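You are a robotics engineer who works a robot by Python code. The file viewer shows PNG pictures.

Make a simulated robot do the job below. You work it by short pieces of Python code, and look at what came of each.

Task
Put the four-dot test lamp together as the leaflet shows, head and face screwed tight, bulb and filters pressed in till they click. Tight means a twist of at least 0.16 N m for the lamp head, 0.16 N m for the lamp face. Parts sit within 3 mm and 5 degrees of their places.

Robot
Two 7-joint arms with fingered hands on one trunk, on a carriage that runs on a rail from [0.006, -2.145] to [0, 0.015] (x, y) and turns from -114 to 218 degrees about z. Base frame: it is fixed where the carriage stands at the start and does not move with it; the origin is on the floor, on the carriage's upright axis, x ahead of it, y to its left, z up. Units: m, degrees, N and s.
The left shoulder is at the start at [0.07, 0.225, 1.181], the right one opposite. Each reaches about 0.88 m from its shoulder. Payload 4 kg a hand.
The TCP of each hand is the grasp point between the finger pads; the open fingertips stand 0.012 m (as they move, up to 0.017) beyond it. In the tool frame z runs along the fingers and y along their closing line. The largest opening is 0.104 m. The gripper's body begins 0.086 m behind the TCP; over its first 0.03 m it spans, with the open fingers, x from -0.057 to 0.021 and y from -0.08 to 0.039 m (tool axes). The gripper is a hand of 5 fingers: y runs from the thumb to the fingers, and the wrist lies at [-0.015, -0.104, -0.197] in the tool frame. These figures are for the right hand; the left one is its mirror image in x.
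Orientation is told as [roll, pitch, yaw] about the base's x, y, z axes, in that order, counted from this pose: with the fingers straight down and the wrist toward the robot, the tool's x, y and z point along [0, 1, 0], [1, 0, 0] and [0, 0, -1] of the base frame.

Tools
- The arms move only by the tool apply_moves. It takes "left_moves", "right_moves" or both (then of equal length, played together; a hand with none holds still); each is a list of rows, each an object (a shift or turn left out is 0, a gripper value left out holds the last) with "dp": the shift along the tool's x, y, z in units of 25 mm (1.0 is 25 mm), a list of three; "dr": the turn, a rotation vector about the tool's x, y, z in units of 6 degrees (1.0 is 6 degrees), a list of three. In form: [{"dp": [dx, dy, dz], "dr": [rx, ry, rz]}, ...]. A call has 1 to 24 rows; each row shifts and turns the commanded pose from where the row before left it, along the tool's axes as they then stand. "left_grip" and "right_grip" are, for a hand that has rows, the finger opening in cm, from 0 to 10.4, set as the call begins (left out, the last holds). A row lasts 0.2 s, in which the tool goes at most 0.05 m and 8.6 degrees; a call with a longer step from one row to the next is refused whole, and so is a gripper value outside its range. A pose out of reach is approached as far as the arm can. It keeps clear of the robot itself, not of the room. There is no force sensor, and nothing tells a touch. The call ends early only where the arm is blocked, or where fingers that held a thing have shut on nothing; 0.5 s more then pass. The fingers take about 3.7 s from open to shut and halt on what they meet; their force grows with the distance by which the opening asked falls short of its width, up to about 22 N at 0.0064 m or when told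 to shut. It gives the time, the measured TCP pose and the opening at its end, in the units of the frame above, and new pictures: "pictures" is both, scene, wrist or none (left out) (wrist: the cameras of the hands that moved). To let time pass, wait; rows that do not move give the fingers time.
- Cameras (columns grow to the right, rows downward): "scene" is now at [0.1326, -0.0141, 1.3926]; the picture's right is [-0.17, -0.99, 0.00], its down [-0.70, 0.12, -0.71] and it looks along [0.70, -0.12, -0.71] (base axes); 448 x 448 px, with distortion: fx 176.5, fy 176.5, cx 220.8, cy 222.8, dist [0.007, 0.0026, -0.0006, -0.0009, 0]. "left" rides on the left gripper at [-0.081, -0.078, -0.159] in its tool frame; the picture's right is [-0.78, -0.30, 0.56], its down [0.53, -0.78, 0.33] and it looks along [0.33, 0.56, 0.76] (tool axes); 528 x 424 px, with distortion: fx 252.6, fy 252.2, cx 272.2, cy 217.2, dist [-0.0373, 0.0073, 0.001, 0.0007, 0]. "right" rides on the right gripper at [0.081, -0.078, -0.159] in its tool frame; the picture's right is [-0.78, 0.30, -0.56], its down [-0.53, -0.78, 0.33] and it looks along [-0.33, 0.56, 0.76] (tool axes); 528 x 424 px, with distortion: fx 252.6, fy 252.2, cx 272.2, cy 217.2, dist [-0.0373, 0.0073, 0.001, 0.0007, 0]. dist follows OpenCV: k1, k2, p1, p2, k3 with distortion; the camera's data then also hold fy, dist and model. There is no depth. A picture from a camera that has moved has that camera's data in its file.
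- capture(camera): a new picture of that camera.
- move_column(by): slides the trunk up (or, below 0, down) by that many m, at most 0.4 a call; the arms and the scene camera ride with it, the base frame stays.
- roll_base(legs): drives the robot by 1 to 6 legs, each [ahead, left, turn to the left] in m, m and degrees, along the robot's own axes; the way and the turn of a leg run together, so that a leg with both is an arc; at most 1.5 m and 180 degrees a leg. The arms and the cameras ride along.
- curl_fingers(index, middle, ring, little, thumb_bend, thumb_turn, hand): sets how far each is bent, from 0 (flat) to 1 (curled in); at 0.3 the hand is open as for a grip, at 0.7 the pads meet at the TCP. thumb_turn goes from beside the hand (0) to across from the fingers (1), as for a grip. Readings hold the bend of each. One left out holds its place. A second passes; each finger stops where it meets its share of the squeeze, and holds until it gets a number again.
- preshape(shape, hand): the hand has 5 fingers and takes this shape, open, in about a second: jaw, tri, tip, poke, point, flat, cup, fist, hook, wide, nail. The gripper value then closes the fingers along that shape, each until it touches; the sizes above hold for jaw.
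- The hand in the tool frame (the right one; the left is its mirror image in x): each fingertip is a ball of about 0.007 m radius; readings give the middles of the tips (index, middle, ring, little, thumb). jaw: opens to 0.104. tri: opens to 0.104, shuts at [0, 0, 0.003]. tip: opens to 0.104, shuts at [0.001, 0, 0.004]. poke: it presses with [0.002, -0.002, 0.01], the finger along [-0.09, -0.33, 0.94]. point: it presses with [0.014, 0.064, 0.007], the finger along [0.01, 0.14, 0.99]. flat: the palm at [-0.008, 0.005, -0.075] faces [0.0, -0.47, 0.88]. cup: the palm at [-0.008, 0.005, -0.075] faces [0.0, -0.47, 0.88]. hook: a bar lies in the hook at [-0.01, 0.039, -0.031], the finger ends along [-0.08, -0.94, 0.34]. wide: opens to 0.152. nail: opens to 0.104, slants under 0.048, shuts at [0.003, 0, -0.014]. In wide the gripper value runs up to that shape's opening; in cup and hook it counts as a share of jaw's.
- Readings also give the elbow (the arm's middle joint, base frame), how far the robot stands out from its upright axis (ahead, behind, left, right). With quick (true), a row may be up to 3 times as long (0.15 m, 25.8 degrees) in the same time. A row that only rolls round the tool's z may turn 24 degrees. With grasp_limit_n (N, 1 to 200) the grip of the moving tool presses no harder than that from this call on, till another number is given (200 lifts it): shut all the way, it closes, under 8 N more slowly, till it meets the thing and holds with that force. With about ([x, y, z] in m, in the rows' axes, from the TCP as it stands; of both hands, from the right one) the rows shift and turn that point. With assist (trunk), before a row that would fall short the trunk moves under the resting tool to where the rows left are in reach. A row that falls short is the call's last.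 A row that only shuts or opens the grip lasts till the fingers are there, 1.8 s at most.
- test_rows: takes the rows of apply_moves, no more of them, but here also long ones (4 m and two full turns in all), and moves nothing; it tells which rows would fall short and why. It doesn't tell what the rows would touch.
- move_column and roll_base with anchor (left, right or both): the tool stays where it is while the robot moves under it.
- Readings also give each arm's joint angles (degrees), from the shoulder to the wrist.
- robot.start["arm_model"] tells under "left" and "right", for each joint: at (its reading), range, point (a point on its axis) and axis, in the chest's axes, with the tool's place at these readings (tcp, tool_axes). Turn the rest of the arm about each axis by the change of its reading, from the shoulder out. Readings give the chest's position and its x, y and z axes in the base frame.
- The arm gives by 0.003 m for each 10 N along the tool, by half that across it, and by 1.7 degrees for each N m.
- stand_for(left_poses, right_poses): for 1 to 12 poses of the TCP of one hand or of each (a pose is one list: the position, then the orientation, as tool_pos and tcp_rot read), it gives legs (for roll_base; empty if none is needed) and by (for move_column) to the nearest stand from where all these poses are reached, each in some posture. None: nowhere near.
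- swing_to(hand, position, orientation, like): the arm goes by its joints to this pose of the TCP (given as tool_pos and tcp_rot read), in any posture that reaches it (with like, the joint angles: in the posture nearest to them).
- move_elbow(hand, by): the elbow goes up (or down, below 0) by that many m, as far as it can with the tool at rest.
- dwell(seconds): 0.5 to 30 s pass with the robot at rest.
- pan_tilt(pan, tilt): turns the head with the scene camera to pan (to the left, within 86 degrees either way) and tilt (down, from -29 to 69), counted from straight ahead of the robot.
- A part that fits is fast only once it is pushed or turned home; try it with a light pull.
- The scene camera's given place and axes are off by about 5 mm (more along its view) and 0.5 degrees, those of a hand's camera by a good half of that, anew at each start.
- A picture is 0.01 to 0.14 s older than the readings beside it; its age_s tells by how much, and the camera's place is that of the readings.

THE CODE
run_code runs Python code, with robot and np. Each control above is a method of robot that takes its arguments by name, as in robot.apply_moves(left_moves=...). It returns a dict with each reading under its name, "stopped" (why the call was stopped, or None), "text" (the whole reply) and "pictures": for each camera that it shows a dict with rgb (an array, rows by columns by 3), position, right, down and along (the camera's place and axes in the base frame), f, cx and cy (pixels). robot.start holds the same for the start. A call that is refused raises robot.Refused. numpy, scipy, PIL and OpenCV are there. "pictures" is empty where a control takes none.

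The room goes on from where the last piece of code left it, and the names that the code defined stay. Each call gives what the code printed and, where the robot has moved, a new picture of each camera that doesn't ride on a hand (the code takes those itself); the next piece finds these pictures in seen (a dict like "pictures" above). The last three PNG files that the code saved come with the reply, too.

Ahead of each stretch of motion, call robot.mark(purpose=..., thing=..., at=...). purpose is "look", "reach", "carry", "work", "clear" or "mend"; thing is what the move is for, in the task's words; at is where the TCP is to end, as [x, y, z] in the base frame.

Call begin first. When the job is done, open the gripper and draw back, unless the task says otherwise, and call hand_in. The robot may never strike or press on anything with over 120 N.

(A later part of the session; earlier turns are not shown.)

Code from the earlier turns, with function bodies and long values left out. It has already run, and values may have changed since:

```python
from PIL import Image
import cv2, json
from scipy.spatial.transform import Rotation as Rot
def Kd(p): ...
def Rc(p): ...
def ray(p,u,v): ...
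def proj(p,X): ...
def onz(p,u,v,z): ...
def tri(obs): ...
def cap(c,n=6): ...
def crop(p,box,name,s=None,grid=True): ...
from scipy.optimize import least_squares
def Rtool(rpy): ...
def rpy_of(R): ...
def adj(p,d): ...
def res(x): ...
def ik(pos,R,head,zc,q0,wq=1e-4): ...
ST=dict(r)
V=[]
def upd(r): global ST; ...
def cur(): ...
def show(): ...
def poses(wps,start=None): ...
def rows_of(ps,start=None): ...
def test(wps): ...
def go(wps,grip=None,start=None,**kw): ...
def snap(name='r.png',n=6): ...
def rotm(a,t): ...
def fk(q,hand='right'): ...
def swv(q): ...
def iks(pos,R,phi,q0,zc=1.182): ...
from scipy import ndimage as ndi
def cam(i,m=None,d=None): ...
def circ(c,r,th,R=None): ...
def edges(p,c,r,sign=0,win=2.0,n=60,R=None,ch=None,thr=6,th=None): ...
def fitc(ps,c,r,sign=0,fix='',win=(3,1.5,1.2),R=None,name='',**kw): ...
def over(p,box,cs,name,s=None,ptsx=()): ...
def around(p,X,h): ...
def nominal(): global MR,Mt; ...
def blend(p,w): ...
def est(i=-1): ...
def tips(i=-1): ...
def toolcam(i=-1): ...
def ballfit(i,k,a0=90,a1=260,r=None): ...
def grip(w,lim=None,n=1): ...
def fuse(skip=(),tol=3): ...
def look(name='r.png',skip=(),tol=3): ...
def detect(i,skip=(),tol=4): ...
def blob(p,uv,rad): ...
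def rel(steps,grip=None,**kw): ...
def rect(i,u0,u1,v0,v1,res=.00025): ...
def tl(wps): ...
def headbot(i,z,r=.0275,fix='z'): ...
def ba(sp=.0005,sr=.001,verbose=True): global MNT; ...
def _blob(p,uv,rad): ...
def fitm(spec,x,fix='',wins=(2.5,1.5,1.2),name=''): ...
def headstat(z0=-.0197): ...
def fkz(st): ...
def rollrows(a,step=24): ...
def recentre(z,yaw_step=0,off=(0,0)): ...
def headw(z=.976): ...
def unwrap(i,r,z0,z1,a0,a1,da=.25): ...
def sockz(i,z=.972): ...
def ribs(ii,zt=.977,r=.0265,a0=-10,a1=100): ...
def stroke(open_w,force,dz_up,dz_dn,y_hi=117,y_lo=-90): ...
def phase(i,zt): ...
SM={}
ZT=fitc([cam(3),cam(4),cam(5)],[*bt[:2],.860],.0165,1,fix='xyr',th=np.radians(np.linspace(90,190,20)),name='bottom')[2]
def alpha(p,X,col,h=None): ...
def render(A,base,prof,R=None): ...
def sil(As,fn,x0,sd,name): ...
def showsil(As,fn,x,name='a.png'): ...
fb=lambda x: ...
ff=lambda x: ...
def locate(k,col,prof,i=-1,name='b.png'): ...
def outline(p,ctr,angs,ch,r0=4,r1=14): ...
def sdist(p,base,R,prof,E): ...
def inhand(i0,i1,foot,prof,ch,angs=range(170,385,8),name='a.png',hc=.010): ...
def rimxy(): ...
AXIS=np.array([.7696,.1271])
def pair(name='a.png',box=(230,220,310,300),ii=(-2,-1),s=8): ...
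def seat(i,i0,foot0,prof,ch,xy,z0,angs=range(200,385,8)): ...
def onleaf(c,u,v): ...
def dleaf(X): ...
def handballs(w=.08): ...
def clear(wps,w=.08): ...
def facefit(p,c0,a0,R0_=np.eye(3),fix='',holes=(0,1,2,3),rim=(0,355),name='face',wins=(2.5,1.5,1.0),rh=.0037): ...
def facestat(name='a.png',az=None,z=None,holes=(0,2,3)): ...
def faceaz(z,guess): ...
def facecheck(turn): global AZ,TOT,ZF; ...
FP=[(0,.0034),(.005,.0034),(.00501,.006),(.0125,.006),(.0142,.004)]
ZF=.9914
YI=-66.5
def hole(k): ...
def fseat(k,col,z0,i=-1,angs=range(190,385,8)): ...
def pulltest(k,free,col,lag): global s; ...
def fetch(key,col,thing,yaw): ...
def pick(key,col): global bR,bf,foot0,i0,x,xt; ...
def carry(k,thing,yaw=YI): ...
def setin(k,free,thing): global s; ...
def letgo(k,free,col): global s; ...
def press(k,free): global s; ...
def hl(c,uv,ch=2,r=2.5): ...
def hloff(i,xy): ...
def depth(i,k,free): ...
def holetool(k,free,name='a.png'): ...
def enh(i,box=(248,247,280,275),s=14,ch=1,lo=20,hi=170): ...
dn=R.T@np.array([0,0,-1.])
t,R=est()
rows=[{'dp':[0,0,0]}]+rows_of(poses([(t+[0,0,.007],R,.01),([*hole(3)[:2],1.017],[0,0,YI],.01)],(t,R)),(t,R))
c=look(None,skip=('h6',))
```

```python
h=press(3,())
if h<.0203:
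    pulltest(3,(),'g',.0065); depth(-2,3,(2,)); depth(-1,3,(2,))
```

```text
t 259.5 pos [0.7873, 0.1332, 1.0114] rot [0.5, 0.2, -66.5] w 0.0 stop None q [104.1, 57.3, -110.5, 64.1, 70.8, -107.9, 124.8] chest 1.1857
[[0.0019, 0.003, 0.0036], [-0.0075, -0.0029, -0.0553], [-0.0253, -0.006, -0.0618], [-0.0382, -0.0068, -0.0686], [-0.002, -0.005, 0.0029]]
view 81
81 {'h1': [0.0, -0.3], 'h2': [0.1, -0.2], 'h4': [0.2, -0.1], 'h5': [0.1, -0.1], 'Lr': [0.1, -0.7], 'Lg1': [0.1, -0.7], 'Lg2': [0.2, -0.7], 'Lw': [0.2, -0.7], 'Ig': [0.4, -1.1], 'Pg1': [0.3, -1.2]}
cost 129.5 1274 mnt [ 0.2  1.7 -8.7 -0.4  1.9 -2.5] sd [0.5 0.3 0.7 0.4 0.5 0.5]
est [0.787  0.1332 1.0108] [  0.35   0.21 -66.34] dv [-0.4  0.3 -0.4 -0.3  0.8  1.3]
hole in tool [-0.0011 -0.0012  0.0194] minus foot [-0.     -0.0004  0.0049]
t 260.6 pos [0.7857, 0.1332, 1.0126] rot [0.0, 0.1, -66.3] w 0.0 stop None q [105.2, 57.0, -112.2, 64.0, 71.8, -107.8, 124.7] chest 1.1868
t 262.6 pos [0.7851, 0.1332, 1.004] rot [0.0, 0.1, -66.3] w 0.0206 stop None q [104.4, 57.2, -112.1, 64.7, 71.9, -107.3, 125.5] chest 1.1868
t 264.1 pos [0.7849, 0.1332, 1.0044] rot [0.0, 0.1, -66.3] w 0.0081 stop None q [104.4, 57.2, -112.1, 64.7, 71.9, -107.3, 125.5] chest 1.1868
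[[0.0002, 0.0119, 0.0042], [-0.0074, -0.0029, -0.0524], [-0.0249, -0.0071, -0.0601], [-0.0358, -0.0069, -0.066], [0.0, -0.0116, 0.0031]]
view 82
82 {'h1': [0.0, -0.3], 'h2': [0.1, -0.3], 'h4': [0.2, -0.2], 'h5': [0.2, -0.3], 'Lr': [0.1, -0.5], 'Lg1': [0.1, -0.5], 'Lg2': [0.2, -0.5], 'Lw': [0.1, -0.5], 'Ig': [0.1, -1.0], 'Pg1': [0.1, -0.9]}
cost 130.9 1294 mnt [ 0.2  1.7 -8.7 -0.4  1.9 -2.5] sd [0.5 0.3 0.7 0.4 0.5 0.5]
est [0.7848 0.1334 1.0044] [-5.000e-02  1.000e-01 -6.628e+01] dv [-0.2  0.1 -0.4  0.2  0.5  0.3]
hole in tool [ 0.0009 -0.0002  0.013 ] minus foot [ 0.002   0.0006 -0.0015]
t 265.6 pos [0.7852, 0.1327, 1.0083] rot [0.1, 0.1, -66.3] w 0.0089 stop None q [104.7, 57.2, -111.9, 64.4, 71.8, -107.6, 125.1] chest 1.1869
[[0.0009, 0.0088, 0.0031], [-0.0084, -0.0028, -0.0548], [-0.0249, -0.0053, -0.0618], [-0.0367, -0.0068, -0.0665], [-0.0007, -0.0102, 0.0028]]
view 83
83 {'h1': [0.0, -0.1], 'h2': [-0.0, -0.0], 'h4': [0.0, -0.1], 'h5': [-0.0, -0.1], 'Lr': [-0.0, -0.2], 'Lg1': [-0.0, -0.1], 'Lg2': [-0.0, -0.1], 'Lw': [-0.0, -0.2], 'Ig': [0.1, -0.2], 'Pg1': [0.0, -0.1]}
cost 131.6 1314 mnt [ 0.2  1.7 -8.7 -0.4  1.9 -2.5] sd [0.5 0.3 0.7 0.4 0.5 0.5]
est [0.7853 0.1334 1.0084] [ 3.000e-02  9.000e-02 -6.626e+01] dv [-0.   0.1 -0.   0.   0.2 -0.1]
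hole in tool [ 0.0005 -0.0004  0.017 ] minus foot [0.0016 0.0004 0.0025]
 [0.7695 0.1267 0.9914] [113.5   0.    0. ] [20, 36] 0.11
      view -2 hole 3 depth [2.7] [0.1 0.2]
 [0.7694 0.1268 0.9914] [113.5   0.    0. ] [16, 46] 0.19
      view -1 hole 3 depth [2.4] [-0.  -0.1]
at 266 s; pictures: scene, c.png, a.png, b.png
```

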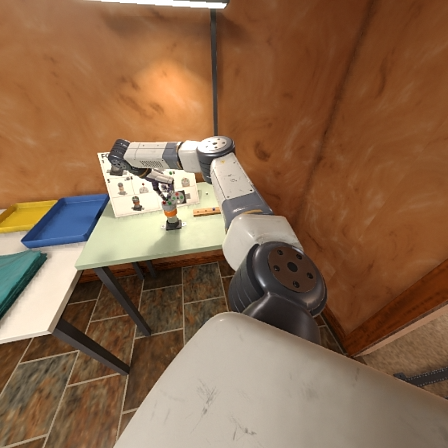

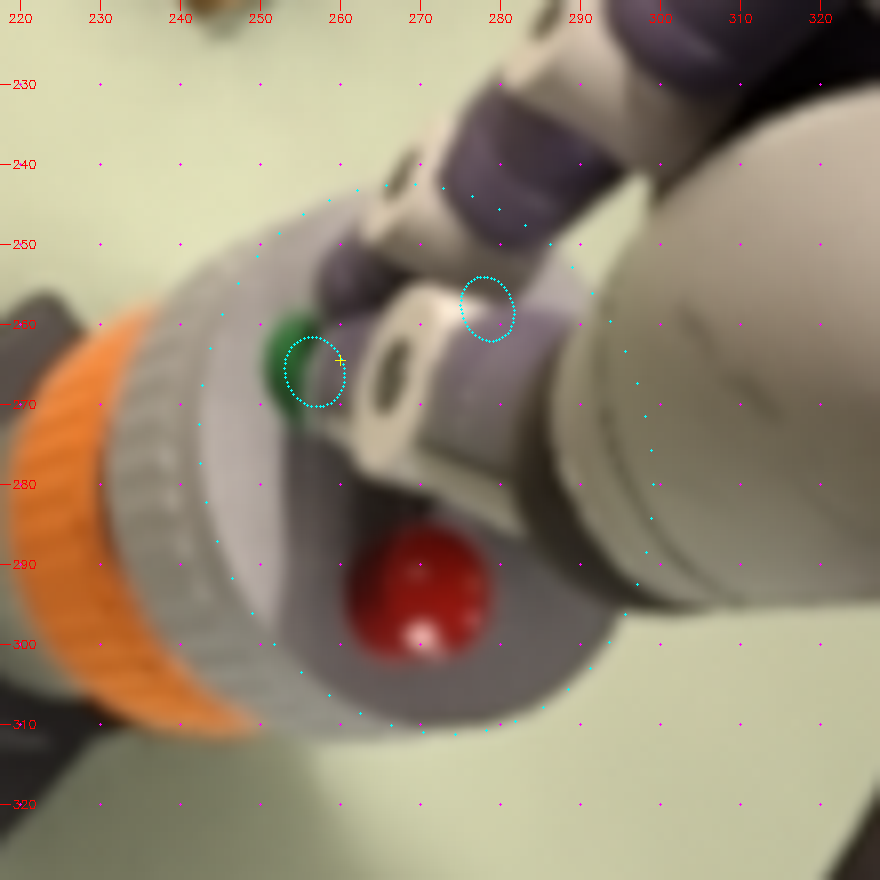

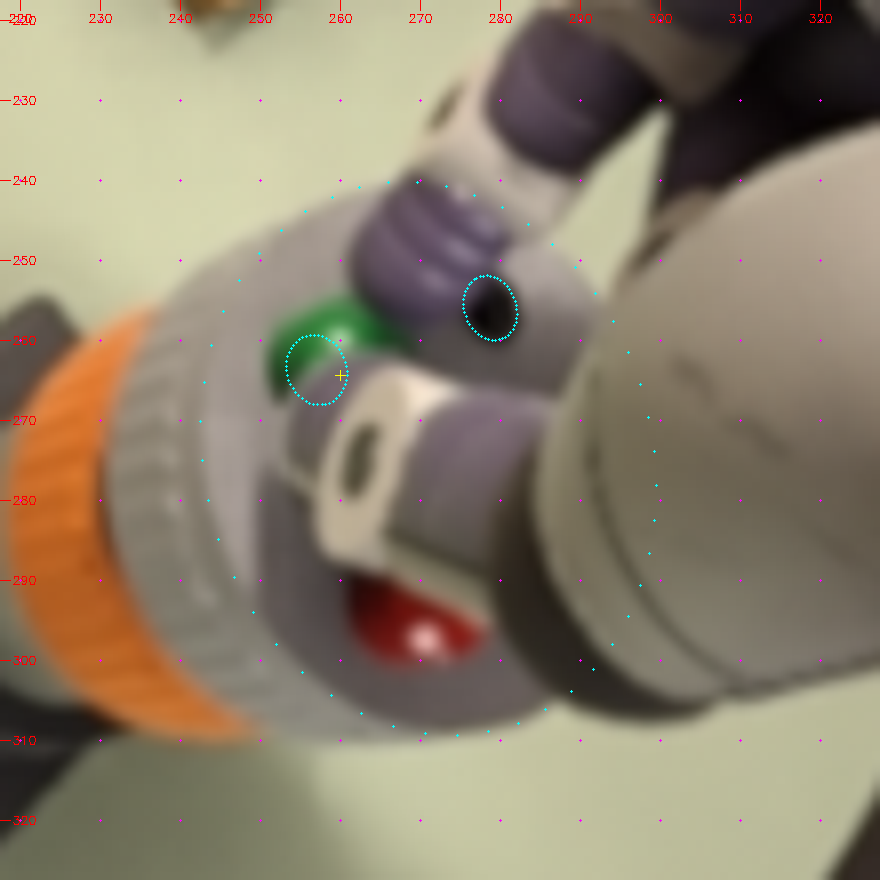

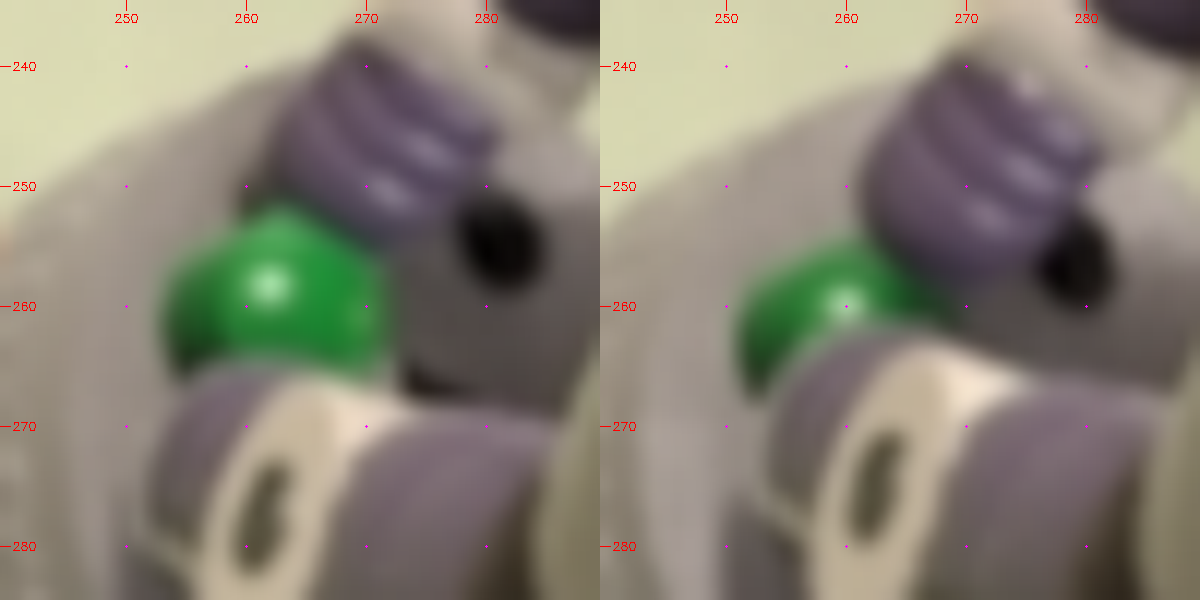

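```python
def lean(yaw,t): return Rtool([0,0,yaw])@Rot.from_rotvec([0,np.radians(t),0]).as_matrix()
def wfit(ii,xy0,name='a.png',base=None):
    xy=np.array(xy0,float)
    for win in (2.0,1.2):
        EE=[]
        for i in ii:
            c=cam(i); th=np.linspace(0,2*np.pi,48,endpoint=False); U=np.vstack([proj(c,circ([*xy,ZT+z],r,th)) for z,r in FP[2:]]); Hh=cv2.convexHull(U.astype(np.float32))[:,0]
            L_=np.r_[0,np.cumsum(np.linalg.norm(np.diff(np.r_[Hh,Hh[:1]],axis=0),axis=1))]; q=np.linspace(0,L_[-1],40,endpoint=False); Q=np.c_[np.interp(q,L_,np.r_[Hh[:,0],Hh[0,0]]),np.interp(q,L_,np.r_[Hh[:,1],Hh[0,1]])]
            ss=np.arange(-win-.5,win+.51,.1); E=[]
            for a in Q:
                b=a-Q.mean(0); b/=np.linalg.norm(b); P2=a+ss[:,None]*b; I=np.array([ndi.map_coordinates(c['avg'][...,k],[P2[:,1],P2[:,0]],order=3) for k in range(3)]).T; g=np.linalg.norm(I[10:]-I[:-10],axis=1); j=g.argmax()
                if 0<j<len(g)-1 and g[j]>12: E.append(P2[j+5])
            EE.append((c,np.array(E)))
        o=least_squares(lambda y:np.concatenate([sdist(c,np.r_[xy+(y[:2]-10)/1000,ZT],np.eye(3),FP[2:],E)+(y[2]-10) for c,E in EE]),[10.,10,10],diff_step=.005,loss='cauchy',f_scale=.3); xy=xy+(o.x[:2]-10)/1000
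    print('white',xy.round(4),'grow',round(o.x[2]-10,2),[len(E) for c,E in EE],np.median(abs(o.fun)).round(2))
    ims=[]
    for c,E in EE:
        bx=around(c,[*xy,ZT+.008],16); im=over(c,bx,[[*xy,ZT+z,r] for z,r in FP],None,14)
        for e in E: cv2.circle(im,(int((e[0]-bx[0]+.5)*14),int((e[1]-bx[1]+.5)*14)),2,(255,0,0),-1)
        ims.append(im)
    Image.fromarray(np.hstack(ims)).save(name); return xy
xw=wfit((5,60,62),SM['white'][:2])
t,R=est()
for yw,tt in ((-46,30),(-44,27)):
    RW=lean(yw,tt)
    wp=[([*t[:2],1.024],R,.008),([.82,.04,1.025],lean(-60,6),.03),([.93,-.075,.99],lean(-50,20),.04),([1.0,-.068,.93],lean(yw,tt),.032),([*xw,.91],RW,.02),([*xw,.895],RW,.009)]
    print(tt,len(poses(wp))); test(wp+[([*xw,.875],RW)]); clear(wp+[([*xw,.875],RW)],.023)
    print(np.linalg.norm(np.r_[xw,.876]+RW@[-.015,-.104,-.197]-[.227,-.063,1.186]))
```

```text
white [ 1.0153 -0.0599] grow 0.44 [35, 31, 30] 0.16
30 18
every row is in reach
right fingertips at the last pose, as now bent (base frame): [[1.022, -0.066, 0.871], [0.987, -0.082, 0.916], [0.972, -0.093, 0.915], [0.962, -0.1, 0.913], [1.008, -0.053, 0.871]]
leaflet clearance 0.026 (np.int64(18), np.int64(5))
0.6526382304677778
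27 18
every row is in reach
right fingertips at the last pose, as now bent (base frame): [[1.022, -0.065, 0.871], [0.99, -0.081, 0.918], [0.975, -0.093, 0.917], [0.965, -0.101, 0.917], [1.008, -0.053, 0.87]]
leaflet clearance 0.026 (np.int64(18), np.int64(5))
0.6574736901690739
at 266 s; pictures: scene, a.png
```

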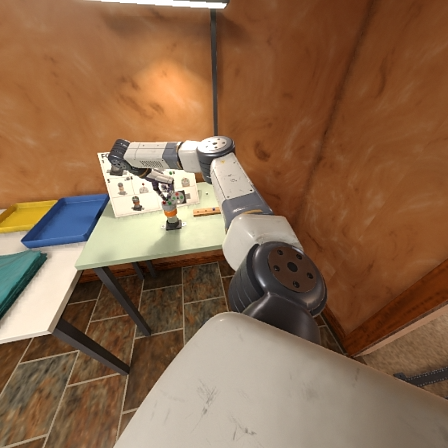

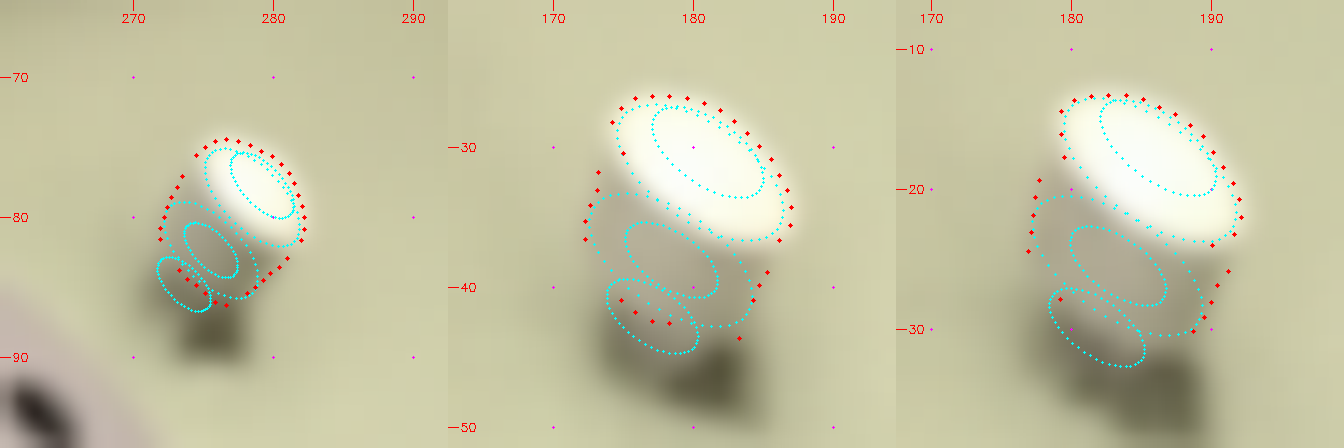

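```python
TT=30; YW=-46; RW=lean(YW,TT); RL=lean(YI,TT)
GW=np.array([.002,-.0005,.014]); pw=np.r_[xw,ZT]-Rtool([0,0,YW])@GW
wp=[([*t[:2],1.024],R,.008),([.82,.04,1.025],lean(-60,6),.03),([.93,-.075,.99],lean(-50,20),.04),([1.0,-.068,.93],RW,.032),(pw+[0,0,.035],RW,.02),(pw+[0,0,.021],RW,.008)]
back=[(pw,RW),(pw+[0,0,.02],RW),(np.array([.96,-.075,.96]),RW),(np.array([.83,.03,1.04]),lean(-60,TT)),(hole(2)+[0,0,.04],RL),(hole(2)+[0,0,.008],RL)]
tx=robot.test_rows(right_moves=rows_of([(np.array(w_[0],float),w_[1]) for w_ in wp]+back))['text']; print(tx)
assert tx.startswith('every') and clear(wp,.023)>.02
robot.mark(purpose='reach',thing='white filter',at=[float(v) for v in pw])
go(wp,start=est(),grip=2.3,grasp_limit_n=200)
c=look()
```

```text
every row is in reach
right fingertips at the last pose, as now bent (base frame): [[0.782, 0.104, 0.996], [0.744, 0.101, 1.041], [0.726, 0.096, 1.04], [0.714, 0.092, 1.039], [0.774, 0.121, 0.996]]
leaflet clearance 0.031 (np.int64(17), np.int64(5))
t 269.7 pos [1.0133, -0.0644, 0.8953] rot [29.5, 0.1, -46.5] w 0.0217 stop None q [83.4, 69.0, -120.9, 30.9, 84.9, -32.8, 95.2] chest 1.185
  err mm [-0.9 -2.8 -1.4] rows 18
view 84
84 {}
cost 131.6 1314 mnt [ 0.2  1.6 -8.7 -0.4  1.9 -2.5] sd [0.5 0.3 0.7 0.4 0.5 0.5]
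est [ 1.013  -0.064   0.8947] [ 29.52   0.09 -46.44] dv [0. 0. 0. 0. 0. 0.]
at 270 s; pictures: scene, r.png
```

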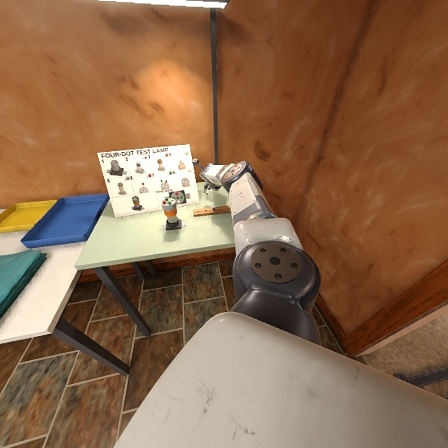

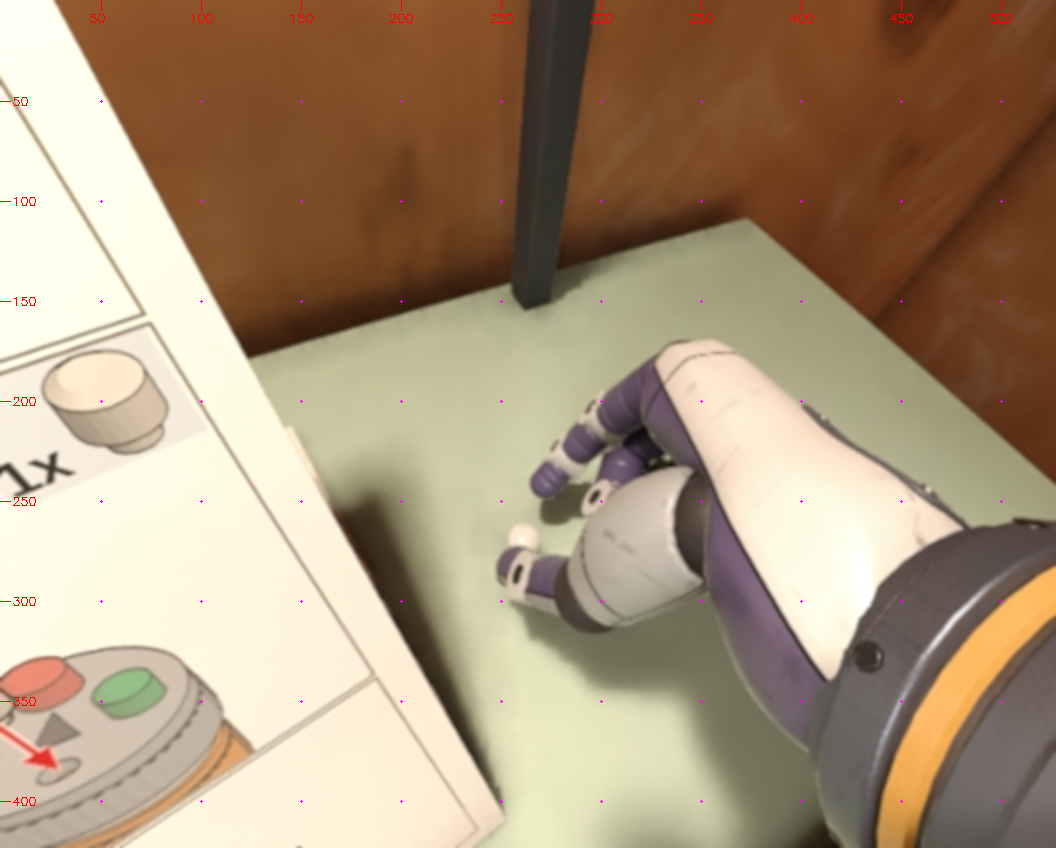

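```python
def level(i=-1):
    t,R=est(i); y=R[:,1].copy(); return t,Rtool([0,0,np.degrees(np.arctan2(y[1],y[0]))])
def wloc(i=-1,arc=(-110,110),name='a.png'):
    c=cam(i); t,Rl=level(i)
    a=fitc([c],[*xw,ZT+.0125],.0062,-1,fix='z',ch=[.3,0,.7],th=np.radians(YW+np.linspace(*arc,50)),name='white top',thr=4)
    xt=Rl.T@(np.r_[a[:2],ZT]-t); print('foot in level frame',xt.round(4),'minus target',(xt-GW).round(4))
    over(c,around(c,a[:3],25),[[*a[:2],ZT+z,r] for z,r in FP[2:4]],name,16,ptsx=tips(i)); return a[:2],xt
x,xt=wloc()
```

```text
white top [ 1.0159 -0.0604  0.8742  0.0063] n [50] mad 0.1
foot in level frame [ 0.0046 -0.0006  0.033 ] minus target [ 0.0026 -0.0001  0.019 ]
at 270 s; pictures: a.png
```

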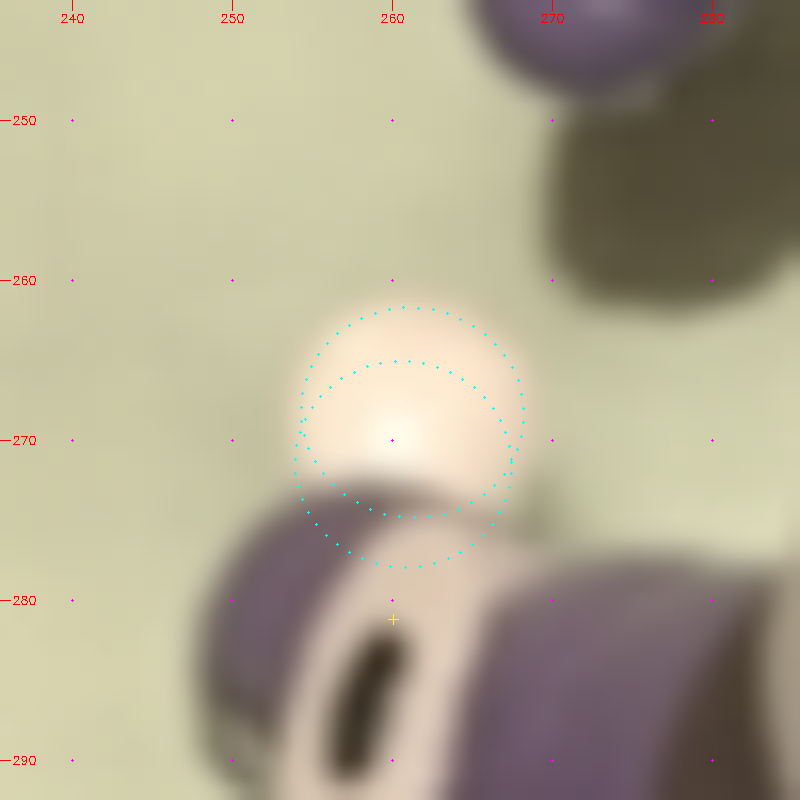

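```python
def lrel(steps,**kw):
    t,Rl=level(); R=est()[1]; rel([(R.T@Rl@np.array(a,float),n) for a,n in steps],**kw)
d=xt-GW; lrel([([d[0],d[1],d[2]*.5],2),([0,0,d[2]*.5],3)])
c=look(None); x,xt=wloc(arc=(-130,130)); print(ST['right_fingertips'],fkz(ST),V[-1]['cpos']-V[-1]['R']@Mt)
```

```text
t 270.9 pos [1.0144, -0.0608, 0.8757] rot [29.6, 0.1, -46.5] w 0.0217 stop None q [77.3, 65.6, -118.2, 24.9, 90.3, -31.0, 91.6] chest 1.185
view 85
85 {}
cost 131.6 1314 mnt [ 0.2  1.6 -8.8 -0.4  1.9 -2.5] sd [0.5 0.3 0.7 0.4 0.5 0.5]
est [ 1.0149 -0.0607  0.8749] [ 29.55   0.11 -46.5 ] dv [0. 0. 0. 0. 0. 0.]
white top [ 1.0148 -0.0602  0.8742  0.0065] n [49] mad 0.19
foot in level frame [ 0.0003 -0.0004  0.0132] minus target [-0.0017  0.0001 -0.0008]
[[0.0001, 0.0187, 0.0038], [-0.0087, -0.0034, -0.0478], [-0.0259, -0.007, -0.0563], [-0.0359, -0.0077, -0.062], [-0.0002, -0.0184, 0.0022]] [ 1.0152 -0.0601  0.8752] [ 1.01560853 -0.06048417  0.87413254]
at 271 s; pictures: scene, a.png
```

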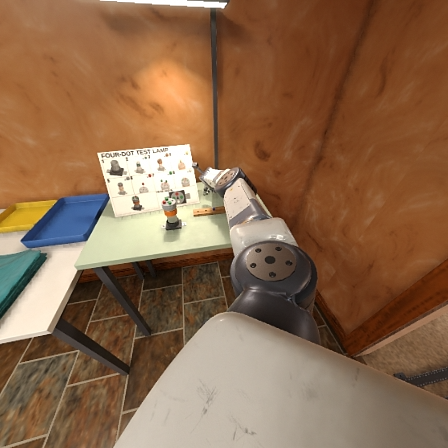

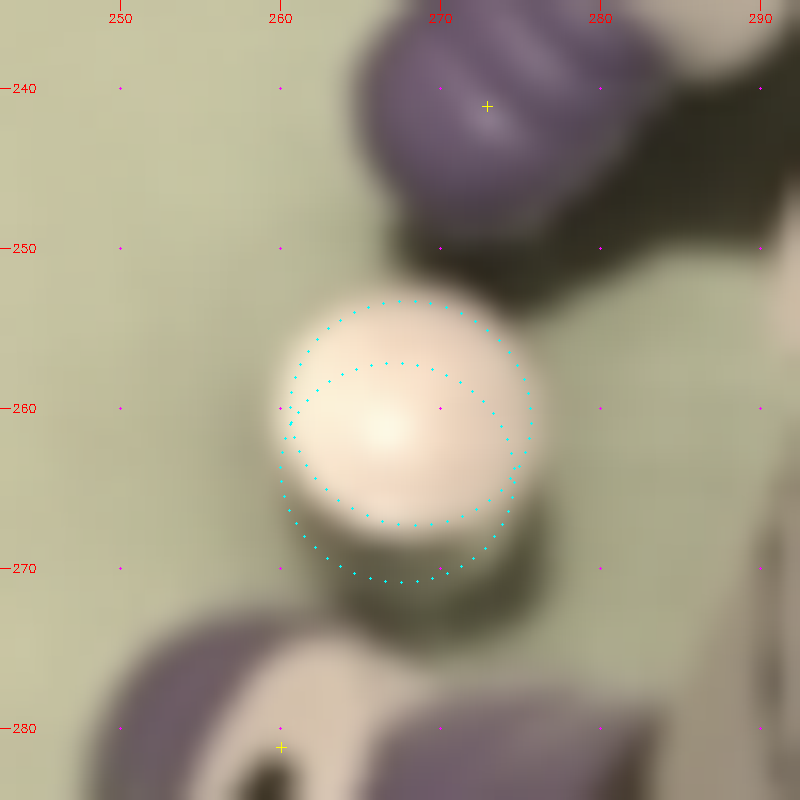

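```python
lrel([([-.0019,0,-.0012],1)])
c=look(None); x,xt=wloc(arc=(-180,175)); print(ST['right_fingertips'],fkz(ST),V[-1]['cpos']-V[-1]['R']@Mt)
```

```text
t 271.5 pos [1.0135, -0.0624, 0.8771] rot [29.6, 0.2, -46.5] w 0.0217 stop None q [78.3, 66.6, -118.9, 26.7, 88.8, -31.0, 93.1] chest 1.185
view 86
86 {}
cost 131.6 1314 mnt [ 0.2  1.6 -8.8 -0.4  1.9 -2.5] sd [0.5 0.3 0.7 0.4 0.5 0.5]
est [ 1.0137 -0.0627  0.8767] [ 29.56   0.16 -46.52] dv [0. 0. 0. 0. 0. 0.]
white top [ 1.0153 -0.0596  0.8742  0.0066] n [50] mad 0.1
foot in level frame [ 0.0033 -0.0011  0.015 ] minus target [ 0.0013 -0.0006  0.001 ]
[[0.0001, 0.0187, 0.0038], [-0.0087, -0.0034, -0.0478], [-0.0259, -0.007, -0.0563], [-0.0359, -0.0077, -0.062], [-0.0002, -0.0184, 0.0022]] [ 1.0136 -0.0628  0.8766] [ 1.01398883 -0.06255682  0.87620713]
at 272 s; pictures: scene, a.png
```

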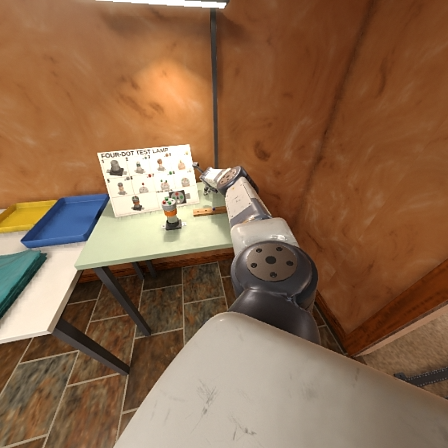

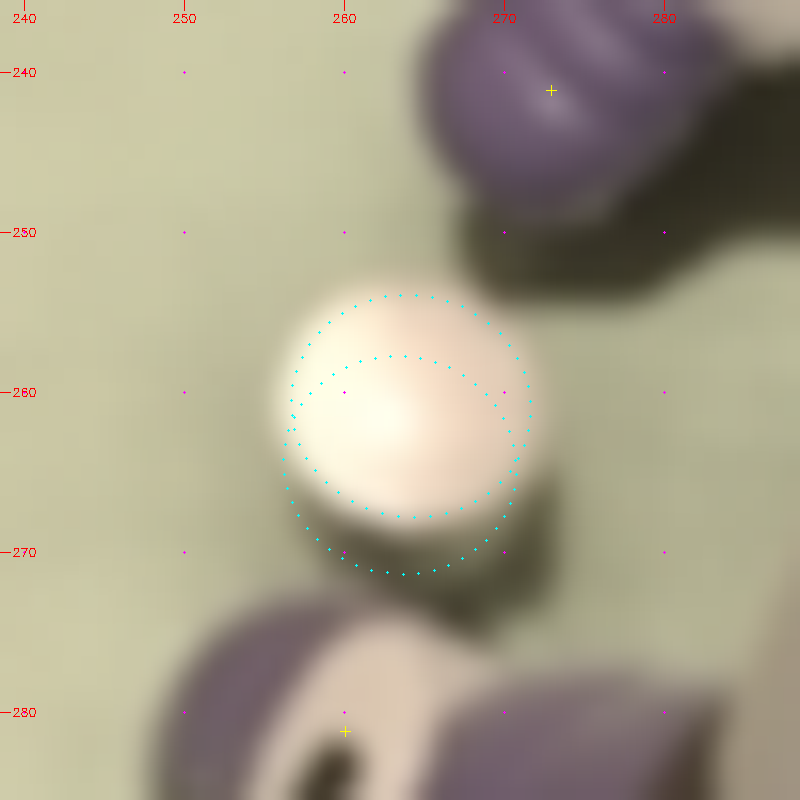

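```python
GW=np.array([.0023,-.0005,.014])
lrel([([.0006,-.0002,.0008],1)])
c=look(None); x,xt=wloc(arc=(-180,175)); print(fkz(ST)); d=xt-GW
if abs(d[0])<.0009 and abs(d[1])<.0012 and abs(d[2])<.0008:
    i0=len(V)-1; xt0=xt.copy(); grip(0,7); c=look(None); x,xt=wloc(arc=(-120,120),name='b.png')
```

```text
t 272.0 pos [1.015, -0.0613, 0.8764] rot [29.6, 0.2, -46.5] w 0.0217 stop None q [77.9, 66.3, -118.7, 26.3, 89.1, -30.9, 92.9] chest 1.185
view 87
87 {}
cost 131.6 1314 mnt [ 0.2  1.6 -8.8 -0.4  1.9 -2.4] sd [0.5 0.3 0.7 0.4 0.5 0.5]
est [ 1.0142 -0.0613  0.8759] [ 29.56   0.18 -46.43] dv [0. 0. 0. 0. 0. 0.]
white top [ 1.0156 -0.0599  0.8742  0.0067] n [50] mad 0.1
foot in level frame [ 0.002  -0.      0.0143] minus target [-0.0003  0.0005  0.0003]
[ 1.0137 -0.0614  0.8751]
t 273.3 pos [1.015, -0.0615, 0.8765] rot [29.6, 0.2, -46.5] w 0.0073 stop None q [77.9, 66.3, -118.7, 26.3, 89.1, -30.9, 92.9] chest 1.185
[[0.0006, 0.0105, 0.0037], [-0.0087, -0.0028, -0.0518]] [-0.0003, -0.0105, 0.0029] [0.65, 0.96, 0.98, 0.99, 0.67, 1.0]
view 88
88 {}
cost 131.6 1314 mnt [ 0.2  1.6 -8.8 -0.4  1.9 -2.4] sd [0.5 0.3 0.7 0.4 0.5 0.5]
est [ 1.0142 -0.0614  0.876 ] [ 29.55   0.17 -46.44] dv [0. 0. 0. 0. 0. 0.]
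white top [ 1.0162 -0.0605  0.8742  0.0066] n [50] mad 0.1
foot in level frame [0.0021 0.0007 0.0143] minus target [-0.0002  0.0012  0.0003]
at 273 s; pictures: scene, a.png, b.png
```

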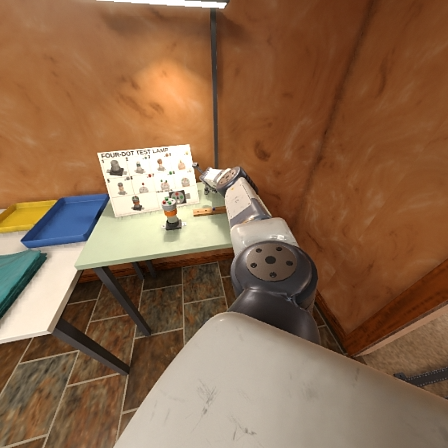

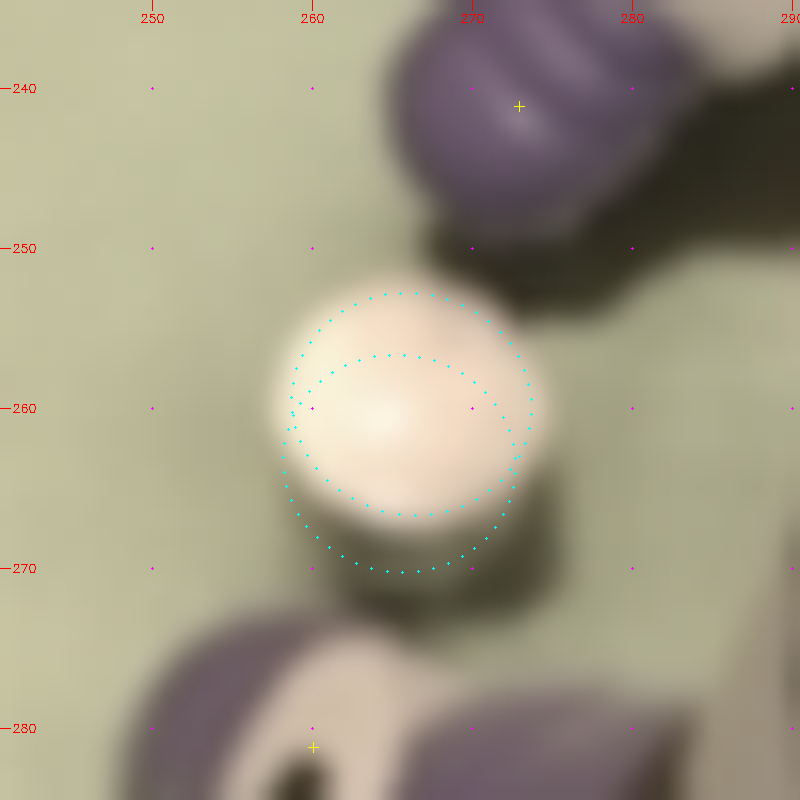

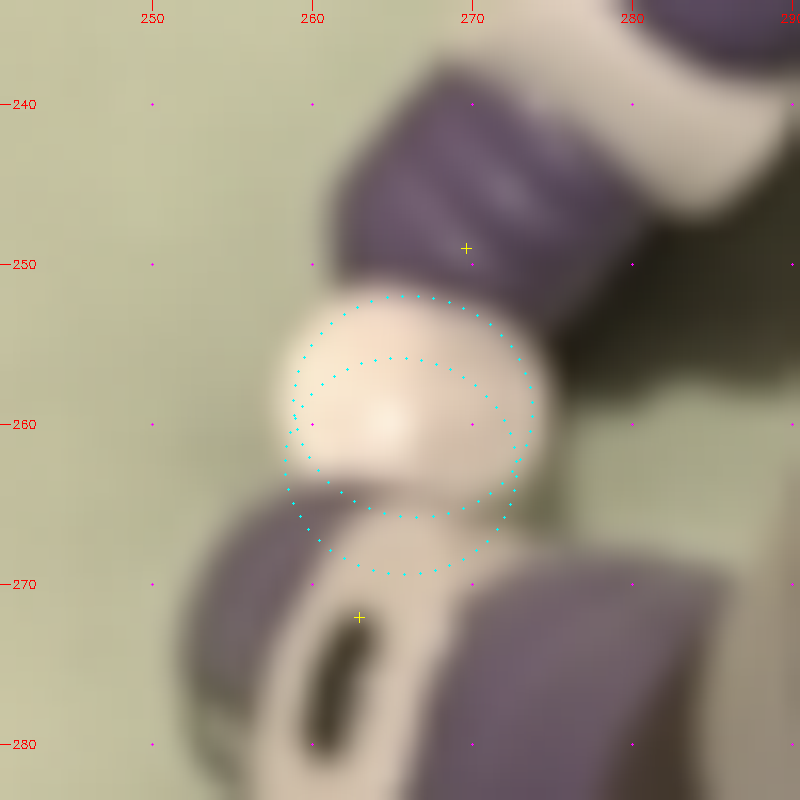

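```python
t,R=est(); _,Rl=level(); bl=np.array([.0021,.0006,.0143]); bf=R.T@Rl@bl; up_t=R.T@np.array([0,0,1.])
rz=lambda a:Rot.from_euler('z',a,degrees=True).as_matrix()@R
RL=rz(YI-YW); g=hole(2)-RL@bf
wp=[(t+[0,0,.002],R,.002),(t+[0,0,.016],R,.008),([.995,-.07,.93],R,.024),([.93,-.06,.995],rz(-6),.035),([.83,.04,1.038],rz(-16),.04),(g+[.006,-.008,.028],RL,.035),(g+[0,0,.019],RL,.014),(g+[0,0,.0075],RL,.006)]
tx=robot.test_rows(right_moves=rows_of(poses(wp)))['text']; assert tx.startswith('every') and clear(wp,.01)>.02
robot.mark(purpose='carry',thing='white filter',at=[float(v) for v in g]); go(wp,start=est()); print(ST['right_fingertips'])
c=look(skip=('h6',))
def wstat(name='a.png'):
    c=cam(-1); t,R=est(); _,Rl=level(); top=t+R@bf+[0,0,.0125]
    a=fitc([c],top,.0065,-1,fix='z',ch=[.3,0,.7],th=np.radians(YI+np.linspace(-120,120,50)),name='white top',thr=4); print('top in level',(Rl.T@(a[:3]-t)).round(4),'expected',(Rl.T@(top-t)).round(4),'up',(R@up_t).round(3))
    H=hole(2)+[-.0001,-.0002,0]; d=Rl.T@(H-t-R@bf); print('hole minus foot (level)',d.round(4))
    over(c,around(c,H+[0,0,.005],45),[[*AXIS,ZF,.0296],[*H,.0037],a],name,10); return d
d=wstat()
```

```text
leaflet clearance 0.028 (np.int64(0), np.int64(5))
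t 277.3 pos [0.7735, 0.11, 1.0124] rot [30.2, 0.4, -66.9] w 0.0066 stop None q [104.9, 74.4, -109.6, 98.5, 50.5, -102.3, 154.9] chest 1.1868
  err mm [-0.9 -0.8 -0.8] rows 18
[[0.0006, 0.0105, 0.0037], [-0.0089, -0.0026, -0.0579], [-0.0254, -0.0033, -0.0647], [-0.037, -0.006, -0.0709], [0.001, -0.0115, 0.0025]]
view 89
89 {'Lr': [0.4, -0.1], 'Lg1': [0.4, -0.1], 'Lg2': [0.3, -0.1], 'Lw': [0.4, -0.1], 'Ig': [0.7, 0.2], 'Pg1': [0.8, 0.1]}
cost 133.0 1326 mnt [ 0.1  1.7 -8.6 -0.5  1.9 -2.4] sd [0.4 0.3 0.6 0.4 0.5 0.5]
est [0.7733 0.1097 1.0133] [ 30.25   0.39 -66.86] dv [-0.2  0.4  0.5  0.3 -0.1  0.1]
white top [0.7761 0.1103 1.0115 0.0066] n [46] mad 0.19
top in level [0.0029 0.0005 0.0018] expected [0.0023 0.0005 0.0018] up [-0.01  -0.008  1.   ]
hole minus foot (level) [ 0.0011 -0.0004  0.0076]
at 277 s; pictures: scene, r.png, a.png
```

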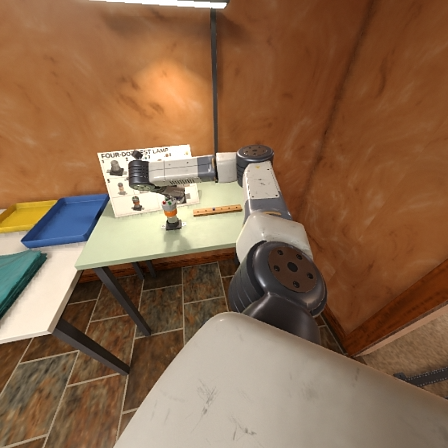

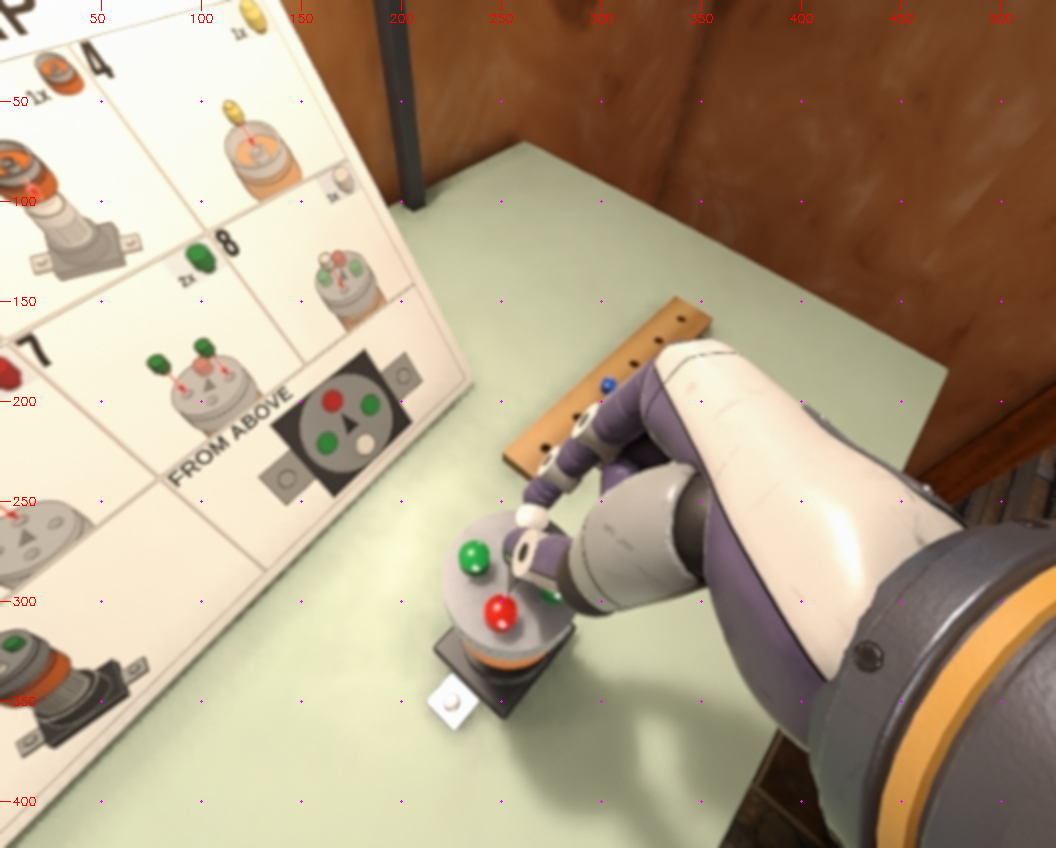

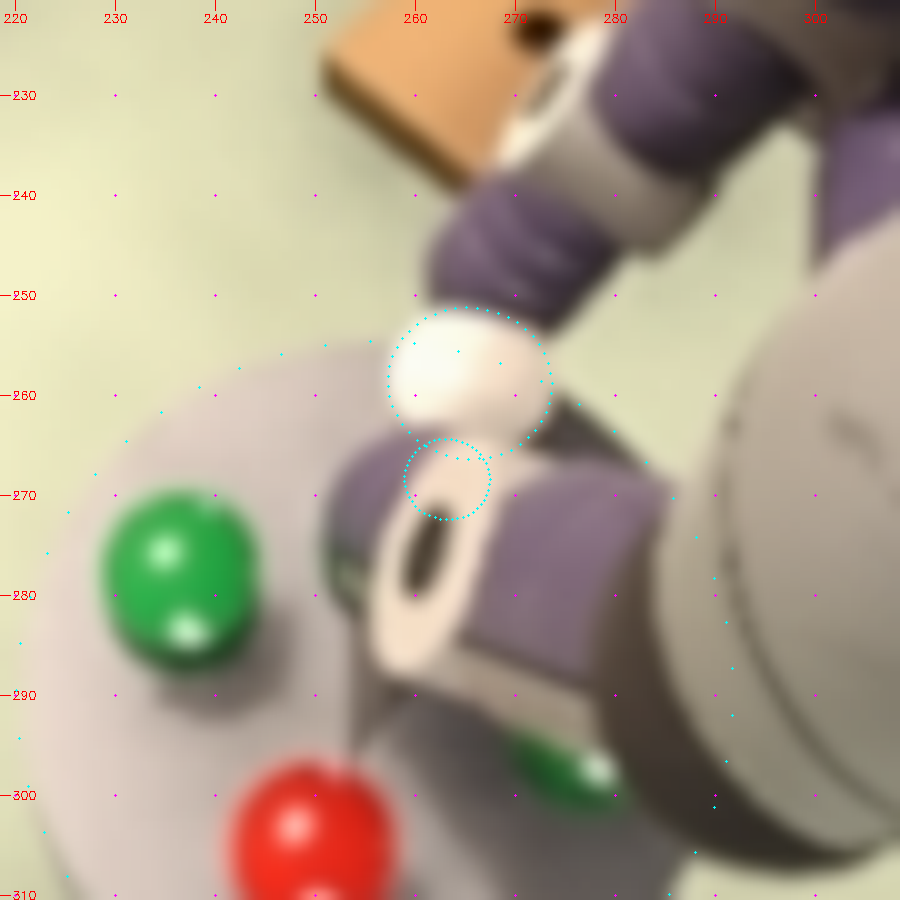

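```python
def facecentre(i=-1):
    c=cam(i)
    a=fitc([c],[*AXIS,ZF],.0296,0,fix='zr',th=np.radians(np.linspace(YI+20,YI+255,70)),name='rim',thr=2,win=(2,1.2))
    b=fitc([c],[*AXIS,ZF],.0296,-1,fix='z',ch=[.5,-1,.5],th=np.radians(np.linspace(YI+20,YI+255,70)),name='rim chroma',thr=.5,win=(2,1.2))
    out=[]
    for k,col in ((3,'g'),(0,'r')):
        A=alpha(c,hole(k)+[0,0,.005],col,13); xy=sil([A],lambda x:([x[0],x[1],ZF-.0045],FP[2:]),hole(k)[:2],[.003,.003],col); out.append(AXIS+xy-hole(k)[:2])
    print(np.round(out,4)); return a,out
facecentre()
```

```text
rim [0.7694 0.1268 0.9914 0.0296] n [67] mad 0.13
rim chroma [0.7696 0.127  0.9914 0.0294] n [69] mad 0.19
g [0.7859 0.1337] 83.6
r [0.7625 0.1427] 78.1
[[0.7698 0.1267]
 [0.7695 0.1266]]
at 277 s; pictures: none, as the robot has not moved
```

```python
lrel([([d[0]-.0002,d[1],d[2]-.002],2)])
c=look(None,skip=('h6',)); d=wstat('c.png'); d[0]-=.0002
if np.hypot(*d[:2])<.0008:
    robot.mark(purpose='work',thing='white filter',at=[*[float(v) for v in g[:2]],1.0035])
    lrel([([d[0]*.7,d[1]*.7,.0005],1),([0,0,d[2]+.0018],4)]); print(ST['right_fingertips'])
    c=look(None,skip=('h6',)); d=wstat(); pair('b.png',(240,235,290,285),s=12)
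```

```text
t 278.0 pos [0.7739, 0.11, 1.0067] rot [30.1, 0.2, -66.9] w 0.0066 stop None q [104.1, 74.2, -109.7, 98.3, 50.4, -101.7, 155.5] chest 1.1868
view 90
90 {'Lr': [0.1, 0.2], 'Lg1': [0.1, 0.1], 'Lg2': [0.1, 0.1], 'Lw': [0.1, 0.0], 'Ig': [0.1, 0.3], 'Pg1': [0.2, 0.3]}
cost 133.7 1338 mnt [ 0.   1.7 -8.5 -0.5  1.9 -2.4] sd [0.4 0.3 0.5 0.4 0.5 0.5]
est [0.7735 0.1103 1.0071] [ 30.12   0.32 -66.9 ] dv [ 0.  -0.   0.2  0.3 -0.2 -0.2]
white top [0.7761 0.111  1.0053 0.0067] n [50] mad 0.19
top in level [0.0027 0.0004 0.0018] expected [0.0022 0.0006 0.0018] up [-0.008 -0.006  1.   ]
hole minus foot (level) [0.0007 0.0001 0.0014]
t 279.2 pos [0.7721, 0.1105, 1.0054] rot [30.2, 0.2, -67.0] w 0.0066 stop None q [103.8, 74.1, -109.7, 98.2, 50.3, -101.5, 155.7] chest 1.1869
[[0.0009, 0.0125, 0.0036], [-0.0089, -0.0026, -0.0579], [-0.0254, -0.0033, -0.0647], [-0.037, -0.006, -0.0709], [0.001, -0.0115, 0.0025]]
view 91
91 {'Lr': [0.6, 0.5], 'Lg1': [0.6, 0.5], 'Lg2': [0.5, 0.4], 'Lw': [0.6, 0.4], 'Ig': [0.6, 0.7], 'Pg1': [0.7, 0.7]}
cost 135.2 1350 mnt [-0.2  1.8 -8.3 -0.5  1.9 -2.3] sd [0.4 0.2 0.5 0.4 0.5 0.5]
est [0.7732 0.1105 1.0051] [ 30.2    0.23 -67.  ] dv [ 0.4 -0.   0.3  0.5 -0.8 -0.2]
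white top [0.7762 0.1111 1.0033 0.0067] n [50] mad 0.1
top in level [0.003  0.0006 0.0018] expected [0.0023 0.0006 0.0018] up [-0.01  -0.005  1.   ]
hole minus foot (level) [ 0.0009  0.0004 -0.0006]
at 279 s; pictures: scene, c.png, a.png, b.png
```

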